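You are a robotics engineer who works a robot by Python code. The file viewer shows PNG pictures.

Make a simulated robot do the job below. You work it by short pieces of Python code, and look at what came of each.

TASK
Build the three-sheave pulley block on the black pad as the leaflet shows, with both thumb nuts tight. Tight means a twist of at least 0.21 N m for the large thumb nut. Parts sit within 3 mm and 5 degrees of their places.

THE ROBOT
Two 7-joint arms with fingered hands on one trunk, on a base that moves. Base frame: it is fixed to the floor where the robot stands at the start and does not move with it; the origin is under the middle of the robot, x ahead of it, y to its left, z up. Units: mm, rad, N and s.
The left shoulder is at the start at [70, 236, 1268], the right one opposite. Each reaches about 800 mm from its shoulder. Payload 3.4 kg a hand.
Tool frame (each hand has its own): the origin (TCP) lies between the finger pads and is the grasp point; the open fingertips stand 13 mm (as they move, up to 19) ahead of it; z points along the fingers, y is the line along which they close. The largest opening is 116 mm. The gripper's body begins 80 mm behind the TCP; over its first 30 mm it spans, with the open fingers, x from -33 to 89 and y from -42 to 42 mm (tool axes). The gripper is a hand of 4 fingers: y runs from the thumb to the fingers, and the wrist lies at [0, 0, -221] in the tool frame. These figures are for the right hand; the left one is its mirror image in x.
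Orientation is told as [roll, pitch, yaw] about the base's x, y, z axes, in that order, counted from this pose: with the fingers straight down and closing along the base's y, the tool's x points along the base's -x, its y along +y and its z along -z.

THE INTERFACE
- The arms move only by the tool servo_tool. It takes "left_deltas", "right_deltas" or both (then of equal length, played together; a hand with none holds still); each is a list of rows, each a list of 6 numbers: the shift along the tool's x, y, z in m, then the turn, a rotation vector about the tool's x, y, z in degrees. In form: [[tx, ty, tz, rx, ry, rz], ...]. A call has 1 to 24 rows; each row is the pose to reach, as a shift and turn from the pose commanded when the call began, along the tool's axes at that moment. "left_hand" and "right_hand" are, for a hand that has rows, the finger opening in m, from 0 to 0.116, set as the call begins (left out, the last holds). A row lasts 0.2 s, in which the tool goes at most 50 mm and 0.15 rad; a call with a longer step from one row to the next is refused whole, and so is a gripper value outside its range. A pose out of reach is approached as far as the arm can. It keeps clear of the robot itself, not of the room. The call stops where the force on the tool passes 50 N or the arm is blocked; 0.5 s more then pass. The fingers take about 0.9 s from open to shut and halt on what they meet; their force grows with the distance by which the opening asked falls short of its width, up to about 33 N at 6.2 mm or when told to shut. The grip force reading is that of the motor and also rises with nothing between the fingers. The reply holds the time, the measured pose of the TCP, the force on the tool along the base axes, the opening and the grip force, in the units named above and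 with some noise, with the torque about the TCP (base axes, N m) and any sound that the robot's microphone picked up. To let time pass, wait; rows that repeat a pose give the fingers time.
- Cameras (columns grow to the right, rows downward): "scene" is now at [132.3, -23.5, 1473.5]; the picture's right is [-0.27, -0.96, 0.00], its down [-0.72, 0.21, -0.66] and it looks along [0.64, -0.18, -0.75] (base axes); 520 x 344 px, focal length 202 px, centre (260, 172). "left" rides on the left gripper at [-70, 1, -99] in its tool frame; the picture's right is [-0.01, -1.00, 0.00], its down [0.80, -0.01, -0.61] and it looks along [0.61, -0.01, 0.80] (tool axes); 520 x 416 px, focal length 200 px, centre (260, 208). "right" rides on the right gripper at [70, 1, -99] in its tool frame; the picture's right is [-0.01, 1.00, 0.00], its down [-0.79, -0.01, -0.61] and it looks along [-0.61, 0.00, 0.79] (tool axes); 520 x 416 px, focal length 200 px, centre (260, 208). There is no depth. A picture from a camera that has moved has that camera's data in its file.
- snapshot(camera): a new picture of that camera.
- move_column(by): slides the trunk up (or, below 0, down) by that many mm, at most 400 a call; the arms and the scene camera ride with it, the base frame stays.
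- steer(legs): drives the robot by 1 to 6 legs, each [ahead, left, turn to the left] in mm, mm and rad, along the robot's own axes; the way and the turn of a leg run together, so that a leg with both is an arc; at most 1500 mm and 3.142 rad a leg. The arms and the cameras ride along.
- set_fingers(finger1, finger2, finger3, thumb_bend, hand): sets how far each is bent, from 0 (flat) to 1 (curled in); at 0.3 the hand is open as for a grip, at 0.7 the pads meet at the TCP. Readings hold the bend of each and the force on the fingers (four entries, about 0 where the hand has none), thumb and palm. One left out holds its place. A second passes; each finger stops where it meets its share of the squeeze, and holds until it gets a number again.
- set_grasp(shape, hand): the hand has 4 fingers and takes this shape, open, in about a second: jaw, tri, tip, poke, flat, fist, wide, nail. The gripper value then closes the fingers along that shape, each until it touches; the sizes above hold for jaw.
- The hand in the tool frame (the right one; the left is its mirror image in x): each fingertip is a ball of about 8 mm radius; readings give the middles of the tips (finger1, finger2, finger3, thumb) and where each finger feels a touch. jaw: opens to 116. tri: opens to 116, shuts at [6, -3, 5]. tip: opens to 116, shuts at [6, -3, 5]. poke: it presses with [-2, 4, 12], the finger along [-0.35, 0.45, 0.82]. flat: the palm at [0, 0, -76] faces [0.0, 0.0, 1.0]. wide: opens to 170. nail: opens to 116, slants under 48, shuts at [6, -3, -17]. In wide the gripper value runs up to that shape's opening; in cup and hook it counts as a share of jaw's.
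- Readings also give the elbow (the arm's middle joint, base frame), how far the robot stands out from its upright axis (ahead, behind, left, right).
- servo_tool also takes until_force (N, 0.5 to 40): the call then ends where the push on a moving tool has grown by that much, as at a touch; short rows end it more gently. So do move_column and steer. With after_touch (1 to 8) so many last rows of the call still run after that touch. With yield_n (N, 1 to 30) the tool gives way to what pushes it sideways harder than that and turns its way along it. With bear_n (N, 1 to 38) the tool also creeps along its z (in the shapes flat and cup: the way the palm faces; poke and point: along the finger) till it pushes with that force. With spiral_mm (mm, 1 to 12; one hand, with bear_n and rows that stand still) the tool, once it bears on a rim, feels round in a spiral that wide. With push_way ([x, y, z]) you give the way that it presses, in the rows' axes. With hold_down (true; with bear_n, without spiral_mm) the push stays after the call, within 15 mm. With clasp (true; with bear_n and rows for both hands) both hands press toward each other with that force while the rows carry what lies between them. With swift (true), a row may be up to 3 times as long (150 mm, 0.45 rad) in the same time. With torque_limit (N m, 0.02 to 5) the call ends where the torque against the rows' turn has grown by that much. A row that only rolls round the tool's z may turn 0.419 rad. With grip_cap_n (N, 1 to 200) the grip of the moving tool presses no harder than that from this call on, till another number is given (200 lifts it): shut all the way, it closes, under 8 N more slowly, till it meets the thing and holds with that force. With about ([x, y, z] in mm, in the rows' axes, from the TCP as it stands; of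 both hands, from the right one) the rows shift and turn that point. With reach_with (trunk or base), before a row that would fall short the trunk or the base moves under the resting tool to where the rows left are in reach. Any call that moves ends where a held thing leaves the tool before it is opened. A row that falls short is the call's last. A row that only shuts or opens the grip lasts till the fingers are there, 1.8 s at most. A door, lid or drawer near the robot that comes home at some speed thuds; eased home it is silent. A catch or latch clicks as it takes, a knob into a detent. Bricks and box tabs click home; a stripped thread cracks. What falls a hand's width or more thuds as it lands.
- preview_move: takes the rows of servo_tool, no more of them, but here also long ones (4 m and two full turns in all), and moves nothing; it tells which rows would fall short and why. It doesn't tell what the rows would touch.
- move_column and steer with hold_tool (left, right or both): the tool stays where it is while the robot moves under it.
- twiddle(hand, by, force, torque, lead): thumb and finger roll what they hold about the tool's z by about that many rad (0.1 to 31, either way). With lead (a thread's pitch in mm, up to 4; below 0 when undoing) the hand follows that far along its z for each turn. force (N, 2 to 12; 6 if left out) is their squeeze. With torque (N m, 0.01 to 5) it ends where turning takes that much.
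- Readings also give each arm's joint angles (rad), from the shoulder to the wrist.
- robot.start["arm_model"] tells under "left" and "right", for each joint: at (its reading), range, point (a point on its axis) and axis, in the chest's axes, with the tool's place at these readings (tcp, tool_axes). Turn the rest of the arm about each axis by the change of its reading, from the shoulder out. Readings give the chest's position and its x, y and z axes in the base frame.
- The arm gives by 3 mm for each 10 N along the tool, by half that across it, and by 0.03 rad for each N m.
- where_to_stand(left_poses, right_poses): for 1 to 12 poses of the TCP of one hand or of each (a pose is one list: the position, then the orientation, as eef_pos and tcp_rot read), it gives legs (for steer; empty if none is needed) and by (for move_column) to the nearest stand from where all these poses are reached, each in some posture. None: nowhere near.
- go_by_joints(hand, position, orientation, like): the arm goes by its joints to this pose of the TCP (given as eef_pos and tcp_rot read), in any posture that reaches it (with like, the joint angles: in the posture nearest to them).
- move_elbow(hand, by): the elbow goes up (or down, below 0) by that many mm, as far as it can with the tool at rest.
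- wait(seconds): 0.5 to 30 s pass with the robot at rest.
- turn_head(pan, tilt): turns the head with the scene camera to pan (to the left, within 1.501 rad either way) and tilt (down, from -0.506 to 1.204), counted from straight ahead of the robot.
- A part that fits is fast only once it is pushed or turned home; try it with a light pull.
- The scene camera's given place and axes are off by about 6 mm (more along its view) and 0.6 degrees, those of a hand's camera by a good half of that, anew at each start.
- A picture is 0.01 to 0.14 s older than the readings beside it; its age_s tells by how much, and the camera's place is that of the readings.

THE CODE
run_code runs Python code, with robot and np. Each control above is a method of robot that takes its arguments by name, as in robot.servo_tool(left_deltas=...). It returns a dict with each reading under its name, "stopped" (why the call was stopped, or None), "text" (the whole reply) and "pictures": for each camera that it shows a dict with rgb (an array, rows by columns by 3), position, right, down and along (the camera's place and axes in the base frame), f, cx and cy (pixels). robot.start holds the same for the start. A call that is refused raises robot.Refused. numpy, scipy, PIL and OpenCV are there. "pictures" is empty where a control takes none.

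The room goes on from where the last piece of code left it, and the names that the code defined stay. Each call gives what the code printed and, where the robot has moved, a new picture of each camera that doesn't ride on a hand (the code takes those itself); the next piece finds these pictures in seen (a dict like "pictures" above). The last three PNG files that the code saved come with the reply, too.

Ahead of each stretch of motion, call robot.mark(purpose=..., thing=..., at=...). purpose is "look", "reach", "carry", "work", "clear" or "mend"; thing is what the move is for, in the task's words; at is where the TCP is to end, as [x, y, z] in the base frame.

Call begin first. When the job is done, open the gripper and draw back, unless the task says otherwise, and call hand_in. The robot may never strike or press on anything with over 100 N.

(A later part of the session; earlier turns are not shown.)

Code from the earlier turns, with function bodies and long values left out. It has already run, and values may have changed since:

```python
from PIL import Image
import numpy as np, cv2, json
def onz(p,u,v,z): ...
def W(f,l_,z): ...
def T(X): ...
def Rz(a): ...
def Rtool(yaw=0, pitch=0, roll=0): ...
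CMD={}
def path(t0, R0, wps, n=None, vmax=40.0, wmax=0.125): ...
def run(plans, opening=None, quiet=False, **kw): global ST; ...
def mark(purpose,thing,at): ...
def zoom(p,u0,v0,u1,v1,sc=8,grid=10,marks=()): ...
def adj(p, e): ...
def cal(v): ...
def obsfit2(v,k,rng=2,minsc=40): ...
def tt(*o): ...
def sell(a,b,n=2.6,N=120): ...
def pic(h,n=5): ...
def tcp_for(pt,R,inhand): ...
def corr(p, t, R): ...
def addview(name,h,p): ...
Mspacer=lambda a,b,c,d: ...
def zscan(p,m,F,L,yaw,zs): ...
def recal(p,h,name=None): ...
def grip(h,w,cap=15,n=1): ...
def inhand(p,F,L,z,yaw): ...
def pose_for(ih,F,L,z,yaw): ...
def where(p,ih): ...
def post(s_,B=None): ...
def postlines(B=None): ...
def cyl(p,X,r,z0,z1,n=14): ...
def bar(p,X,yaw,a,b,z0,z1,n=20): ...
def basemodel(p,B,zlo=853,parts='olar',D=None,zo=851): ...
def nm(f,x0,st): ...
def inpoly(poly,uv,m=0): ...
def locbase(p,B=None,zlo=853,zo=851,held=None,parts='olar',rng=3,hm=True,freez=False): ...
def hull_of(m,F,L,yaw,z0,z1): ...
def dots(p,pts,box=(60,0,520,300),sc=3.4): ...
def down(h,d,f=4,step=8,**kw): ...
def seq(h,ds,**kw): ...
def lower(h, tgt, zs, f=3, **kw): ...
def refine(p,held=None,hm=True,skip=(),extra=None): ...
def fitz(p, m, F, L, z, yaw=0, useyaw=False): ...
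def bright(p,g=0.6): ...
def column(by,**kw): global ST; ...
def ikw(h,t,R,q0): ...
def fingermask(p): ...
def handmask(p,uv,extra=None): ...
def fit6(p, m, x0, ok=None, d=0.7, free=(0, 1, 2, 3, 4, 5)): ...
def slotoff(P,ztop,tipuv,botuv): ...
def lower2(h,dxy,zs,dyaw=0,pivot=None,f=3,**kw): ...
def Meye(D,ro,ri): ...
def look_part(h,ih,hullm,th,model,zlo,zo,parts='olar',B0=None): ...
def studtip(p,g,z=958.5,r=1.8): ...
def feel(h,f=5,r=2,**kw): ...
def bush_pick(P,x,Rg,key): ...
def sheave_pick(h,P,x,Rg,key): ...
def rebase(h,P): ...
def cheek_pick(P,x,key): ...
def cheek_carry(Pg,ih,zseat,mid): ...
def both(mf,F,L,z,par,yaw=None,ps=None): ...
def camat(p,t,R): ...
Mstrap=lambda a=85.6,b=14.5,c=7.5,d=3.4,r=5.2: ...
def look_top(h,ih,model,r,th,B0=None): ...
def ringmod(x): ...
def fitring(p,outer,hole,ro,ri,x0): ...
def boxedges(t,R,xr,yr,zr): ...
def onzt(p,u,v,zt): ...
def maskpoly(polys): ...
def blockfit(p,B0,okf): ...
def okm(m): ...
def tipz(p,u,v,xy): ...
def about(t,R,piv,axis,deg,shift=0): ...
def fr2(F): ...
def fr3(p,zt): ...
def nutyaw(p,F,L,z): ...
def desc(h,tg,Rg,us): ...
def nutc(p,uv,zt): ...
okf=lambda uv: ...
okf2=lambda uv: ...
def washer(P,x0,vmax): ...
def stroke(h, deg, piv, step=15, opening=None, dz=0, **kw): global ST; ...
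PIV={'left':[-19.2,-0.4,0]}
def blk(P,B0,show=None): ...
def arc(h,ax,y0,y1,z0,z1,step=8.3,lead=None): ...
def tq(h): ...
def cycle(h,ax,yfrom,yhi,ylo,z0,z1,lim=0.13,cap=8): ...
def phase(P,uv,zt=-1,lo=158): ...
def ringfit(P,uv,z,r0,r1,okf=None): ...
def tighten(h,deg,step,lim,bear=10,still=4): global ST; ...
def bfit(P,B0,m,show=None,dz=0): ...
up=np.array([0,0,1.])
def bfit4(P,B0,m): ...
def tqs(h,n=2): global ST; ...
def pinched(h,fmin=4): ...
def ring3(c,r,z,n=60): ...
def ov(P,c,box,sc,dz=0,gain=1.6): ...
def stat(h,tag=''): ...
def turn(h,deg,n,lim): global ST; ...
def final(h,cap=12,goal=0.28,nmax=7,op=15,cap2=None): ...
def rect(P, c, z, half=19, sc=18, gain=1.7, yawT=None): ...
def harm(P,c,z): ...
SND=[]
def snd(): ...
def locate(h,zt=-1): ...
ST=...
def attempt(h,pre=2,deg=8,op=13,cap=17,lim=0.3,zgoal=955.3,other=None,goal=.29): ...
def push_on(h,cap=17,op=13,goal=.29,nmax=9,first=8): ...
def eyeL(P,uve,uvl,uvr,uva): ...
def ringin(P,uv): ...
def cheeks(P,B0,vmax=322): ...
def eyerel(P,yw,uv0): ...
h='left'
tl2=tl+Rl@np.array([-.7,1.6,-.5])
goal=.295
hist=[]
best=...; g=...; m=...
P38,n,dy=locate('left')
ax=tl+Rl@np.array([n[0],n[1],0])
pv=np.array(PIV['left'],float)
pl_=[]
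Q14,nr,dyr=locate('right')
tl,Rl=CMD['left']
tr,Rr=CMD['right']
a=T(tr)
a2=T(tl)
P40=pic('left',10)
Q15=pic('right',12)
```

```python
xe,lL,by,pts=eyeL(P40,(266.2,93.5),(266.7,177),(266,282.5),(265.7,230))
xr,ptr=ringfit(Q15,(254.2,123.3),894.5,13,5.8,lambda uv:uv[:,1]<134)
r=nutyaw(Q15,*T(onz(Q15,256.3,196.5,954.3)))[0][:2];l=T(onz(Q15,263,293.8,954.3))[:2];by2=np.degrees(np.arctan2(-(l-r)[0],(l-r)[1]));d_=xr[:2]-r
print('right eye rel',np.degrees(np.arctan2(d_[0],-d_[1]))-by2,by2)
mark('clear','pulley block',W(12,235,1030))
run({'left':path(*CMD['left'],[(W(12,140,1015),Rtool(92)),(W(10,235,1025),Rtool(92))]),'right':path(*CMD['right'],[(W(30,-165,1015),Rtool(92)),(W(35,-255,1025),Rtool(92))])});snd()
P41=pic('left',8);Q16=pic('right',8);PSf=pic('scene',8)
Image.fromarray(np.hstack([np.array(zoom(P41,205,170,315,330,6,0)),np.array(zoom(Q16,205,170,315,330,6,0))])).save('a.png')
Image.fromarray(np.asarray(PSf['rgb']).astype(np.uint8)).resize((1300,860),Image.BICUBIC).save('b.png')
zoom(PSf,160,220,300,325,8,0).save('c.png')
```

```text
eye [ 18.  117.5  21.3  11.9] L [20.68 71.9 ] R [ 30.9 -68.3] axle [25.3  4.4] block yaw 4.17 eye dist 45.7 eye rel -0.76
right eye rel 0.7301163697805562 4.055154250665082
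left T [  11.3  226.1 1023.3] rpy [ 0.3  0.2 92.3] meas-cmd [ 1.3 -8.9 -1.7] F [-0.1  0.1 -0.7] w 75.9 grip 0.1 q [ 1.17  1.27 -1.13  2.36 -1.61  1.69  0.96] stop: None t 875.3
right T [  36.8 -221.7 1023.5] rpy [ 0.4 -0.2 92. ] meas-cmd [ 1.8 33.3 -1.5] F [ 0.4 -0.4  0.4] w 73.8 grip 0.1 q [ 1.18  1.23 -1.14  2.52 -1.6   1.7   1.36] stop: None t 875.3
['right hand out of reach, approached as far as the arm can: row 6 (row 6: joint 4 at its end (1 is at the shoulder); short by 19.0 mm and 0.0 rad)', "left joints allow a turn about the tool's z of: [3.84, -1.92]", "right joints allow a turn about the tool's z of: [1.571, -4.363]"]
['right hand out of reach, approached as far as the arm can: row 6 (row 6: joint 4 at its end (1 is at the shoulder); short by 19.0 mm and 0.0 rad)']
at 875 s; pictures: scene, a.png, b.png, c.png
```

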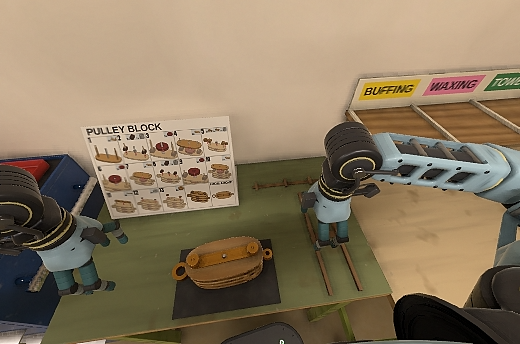

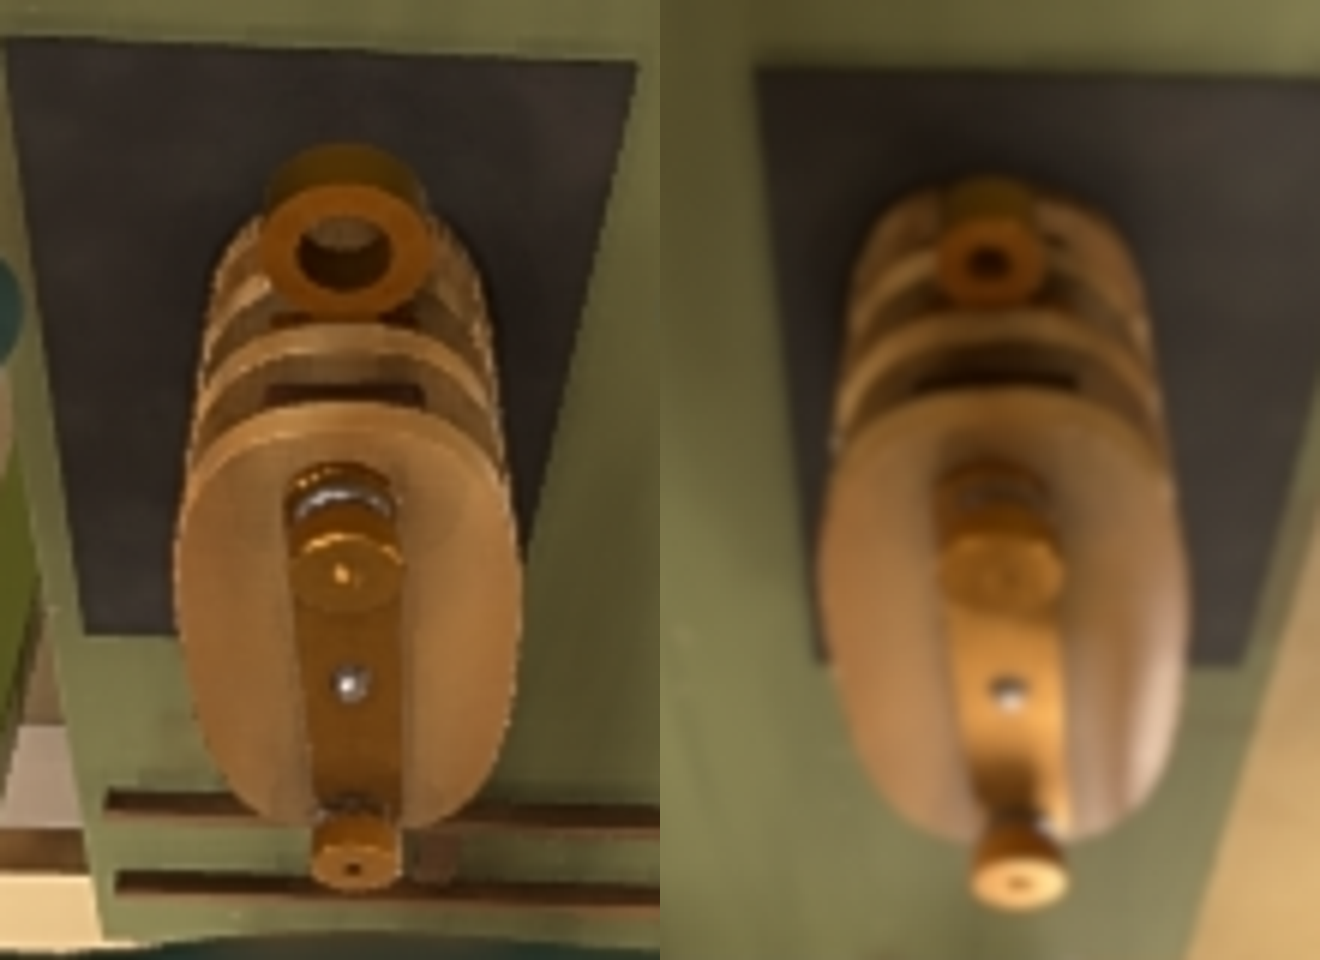

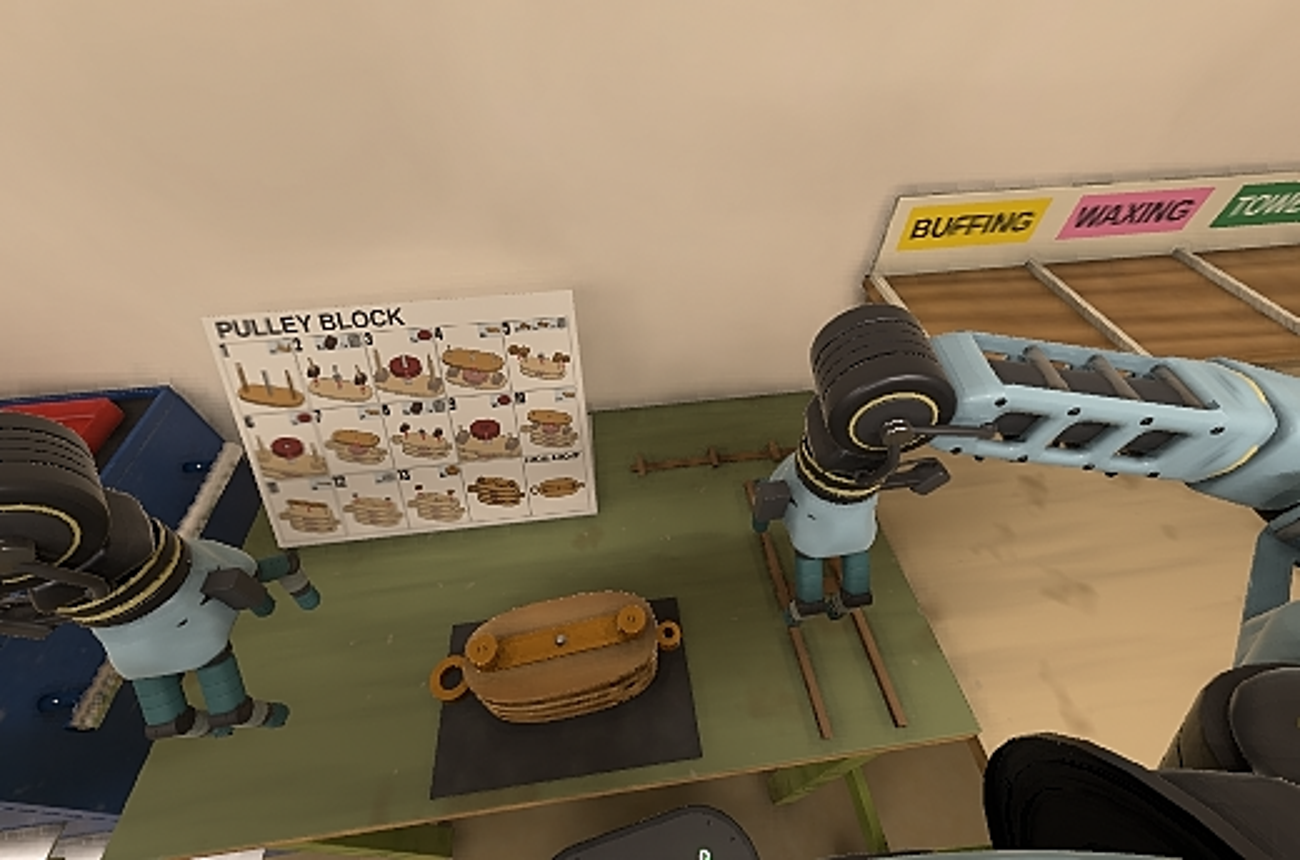

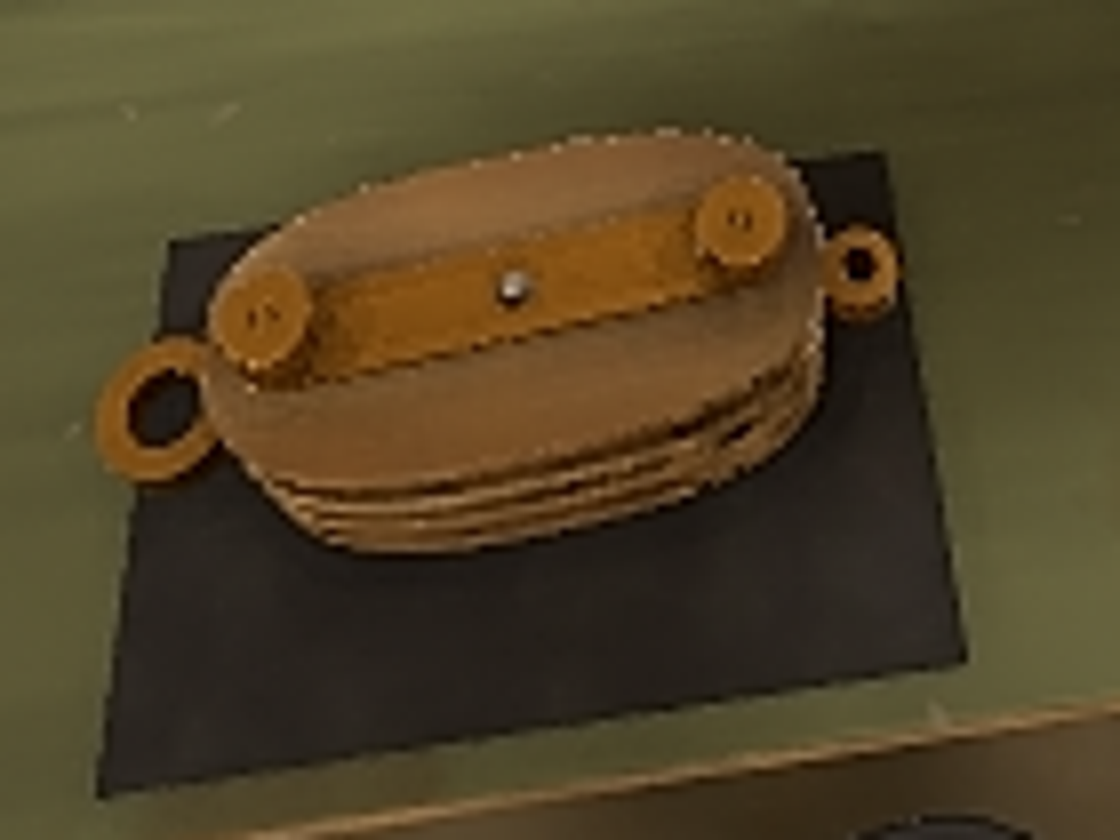

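Request:
hand_in()

```text
Handed in.
```

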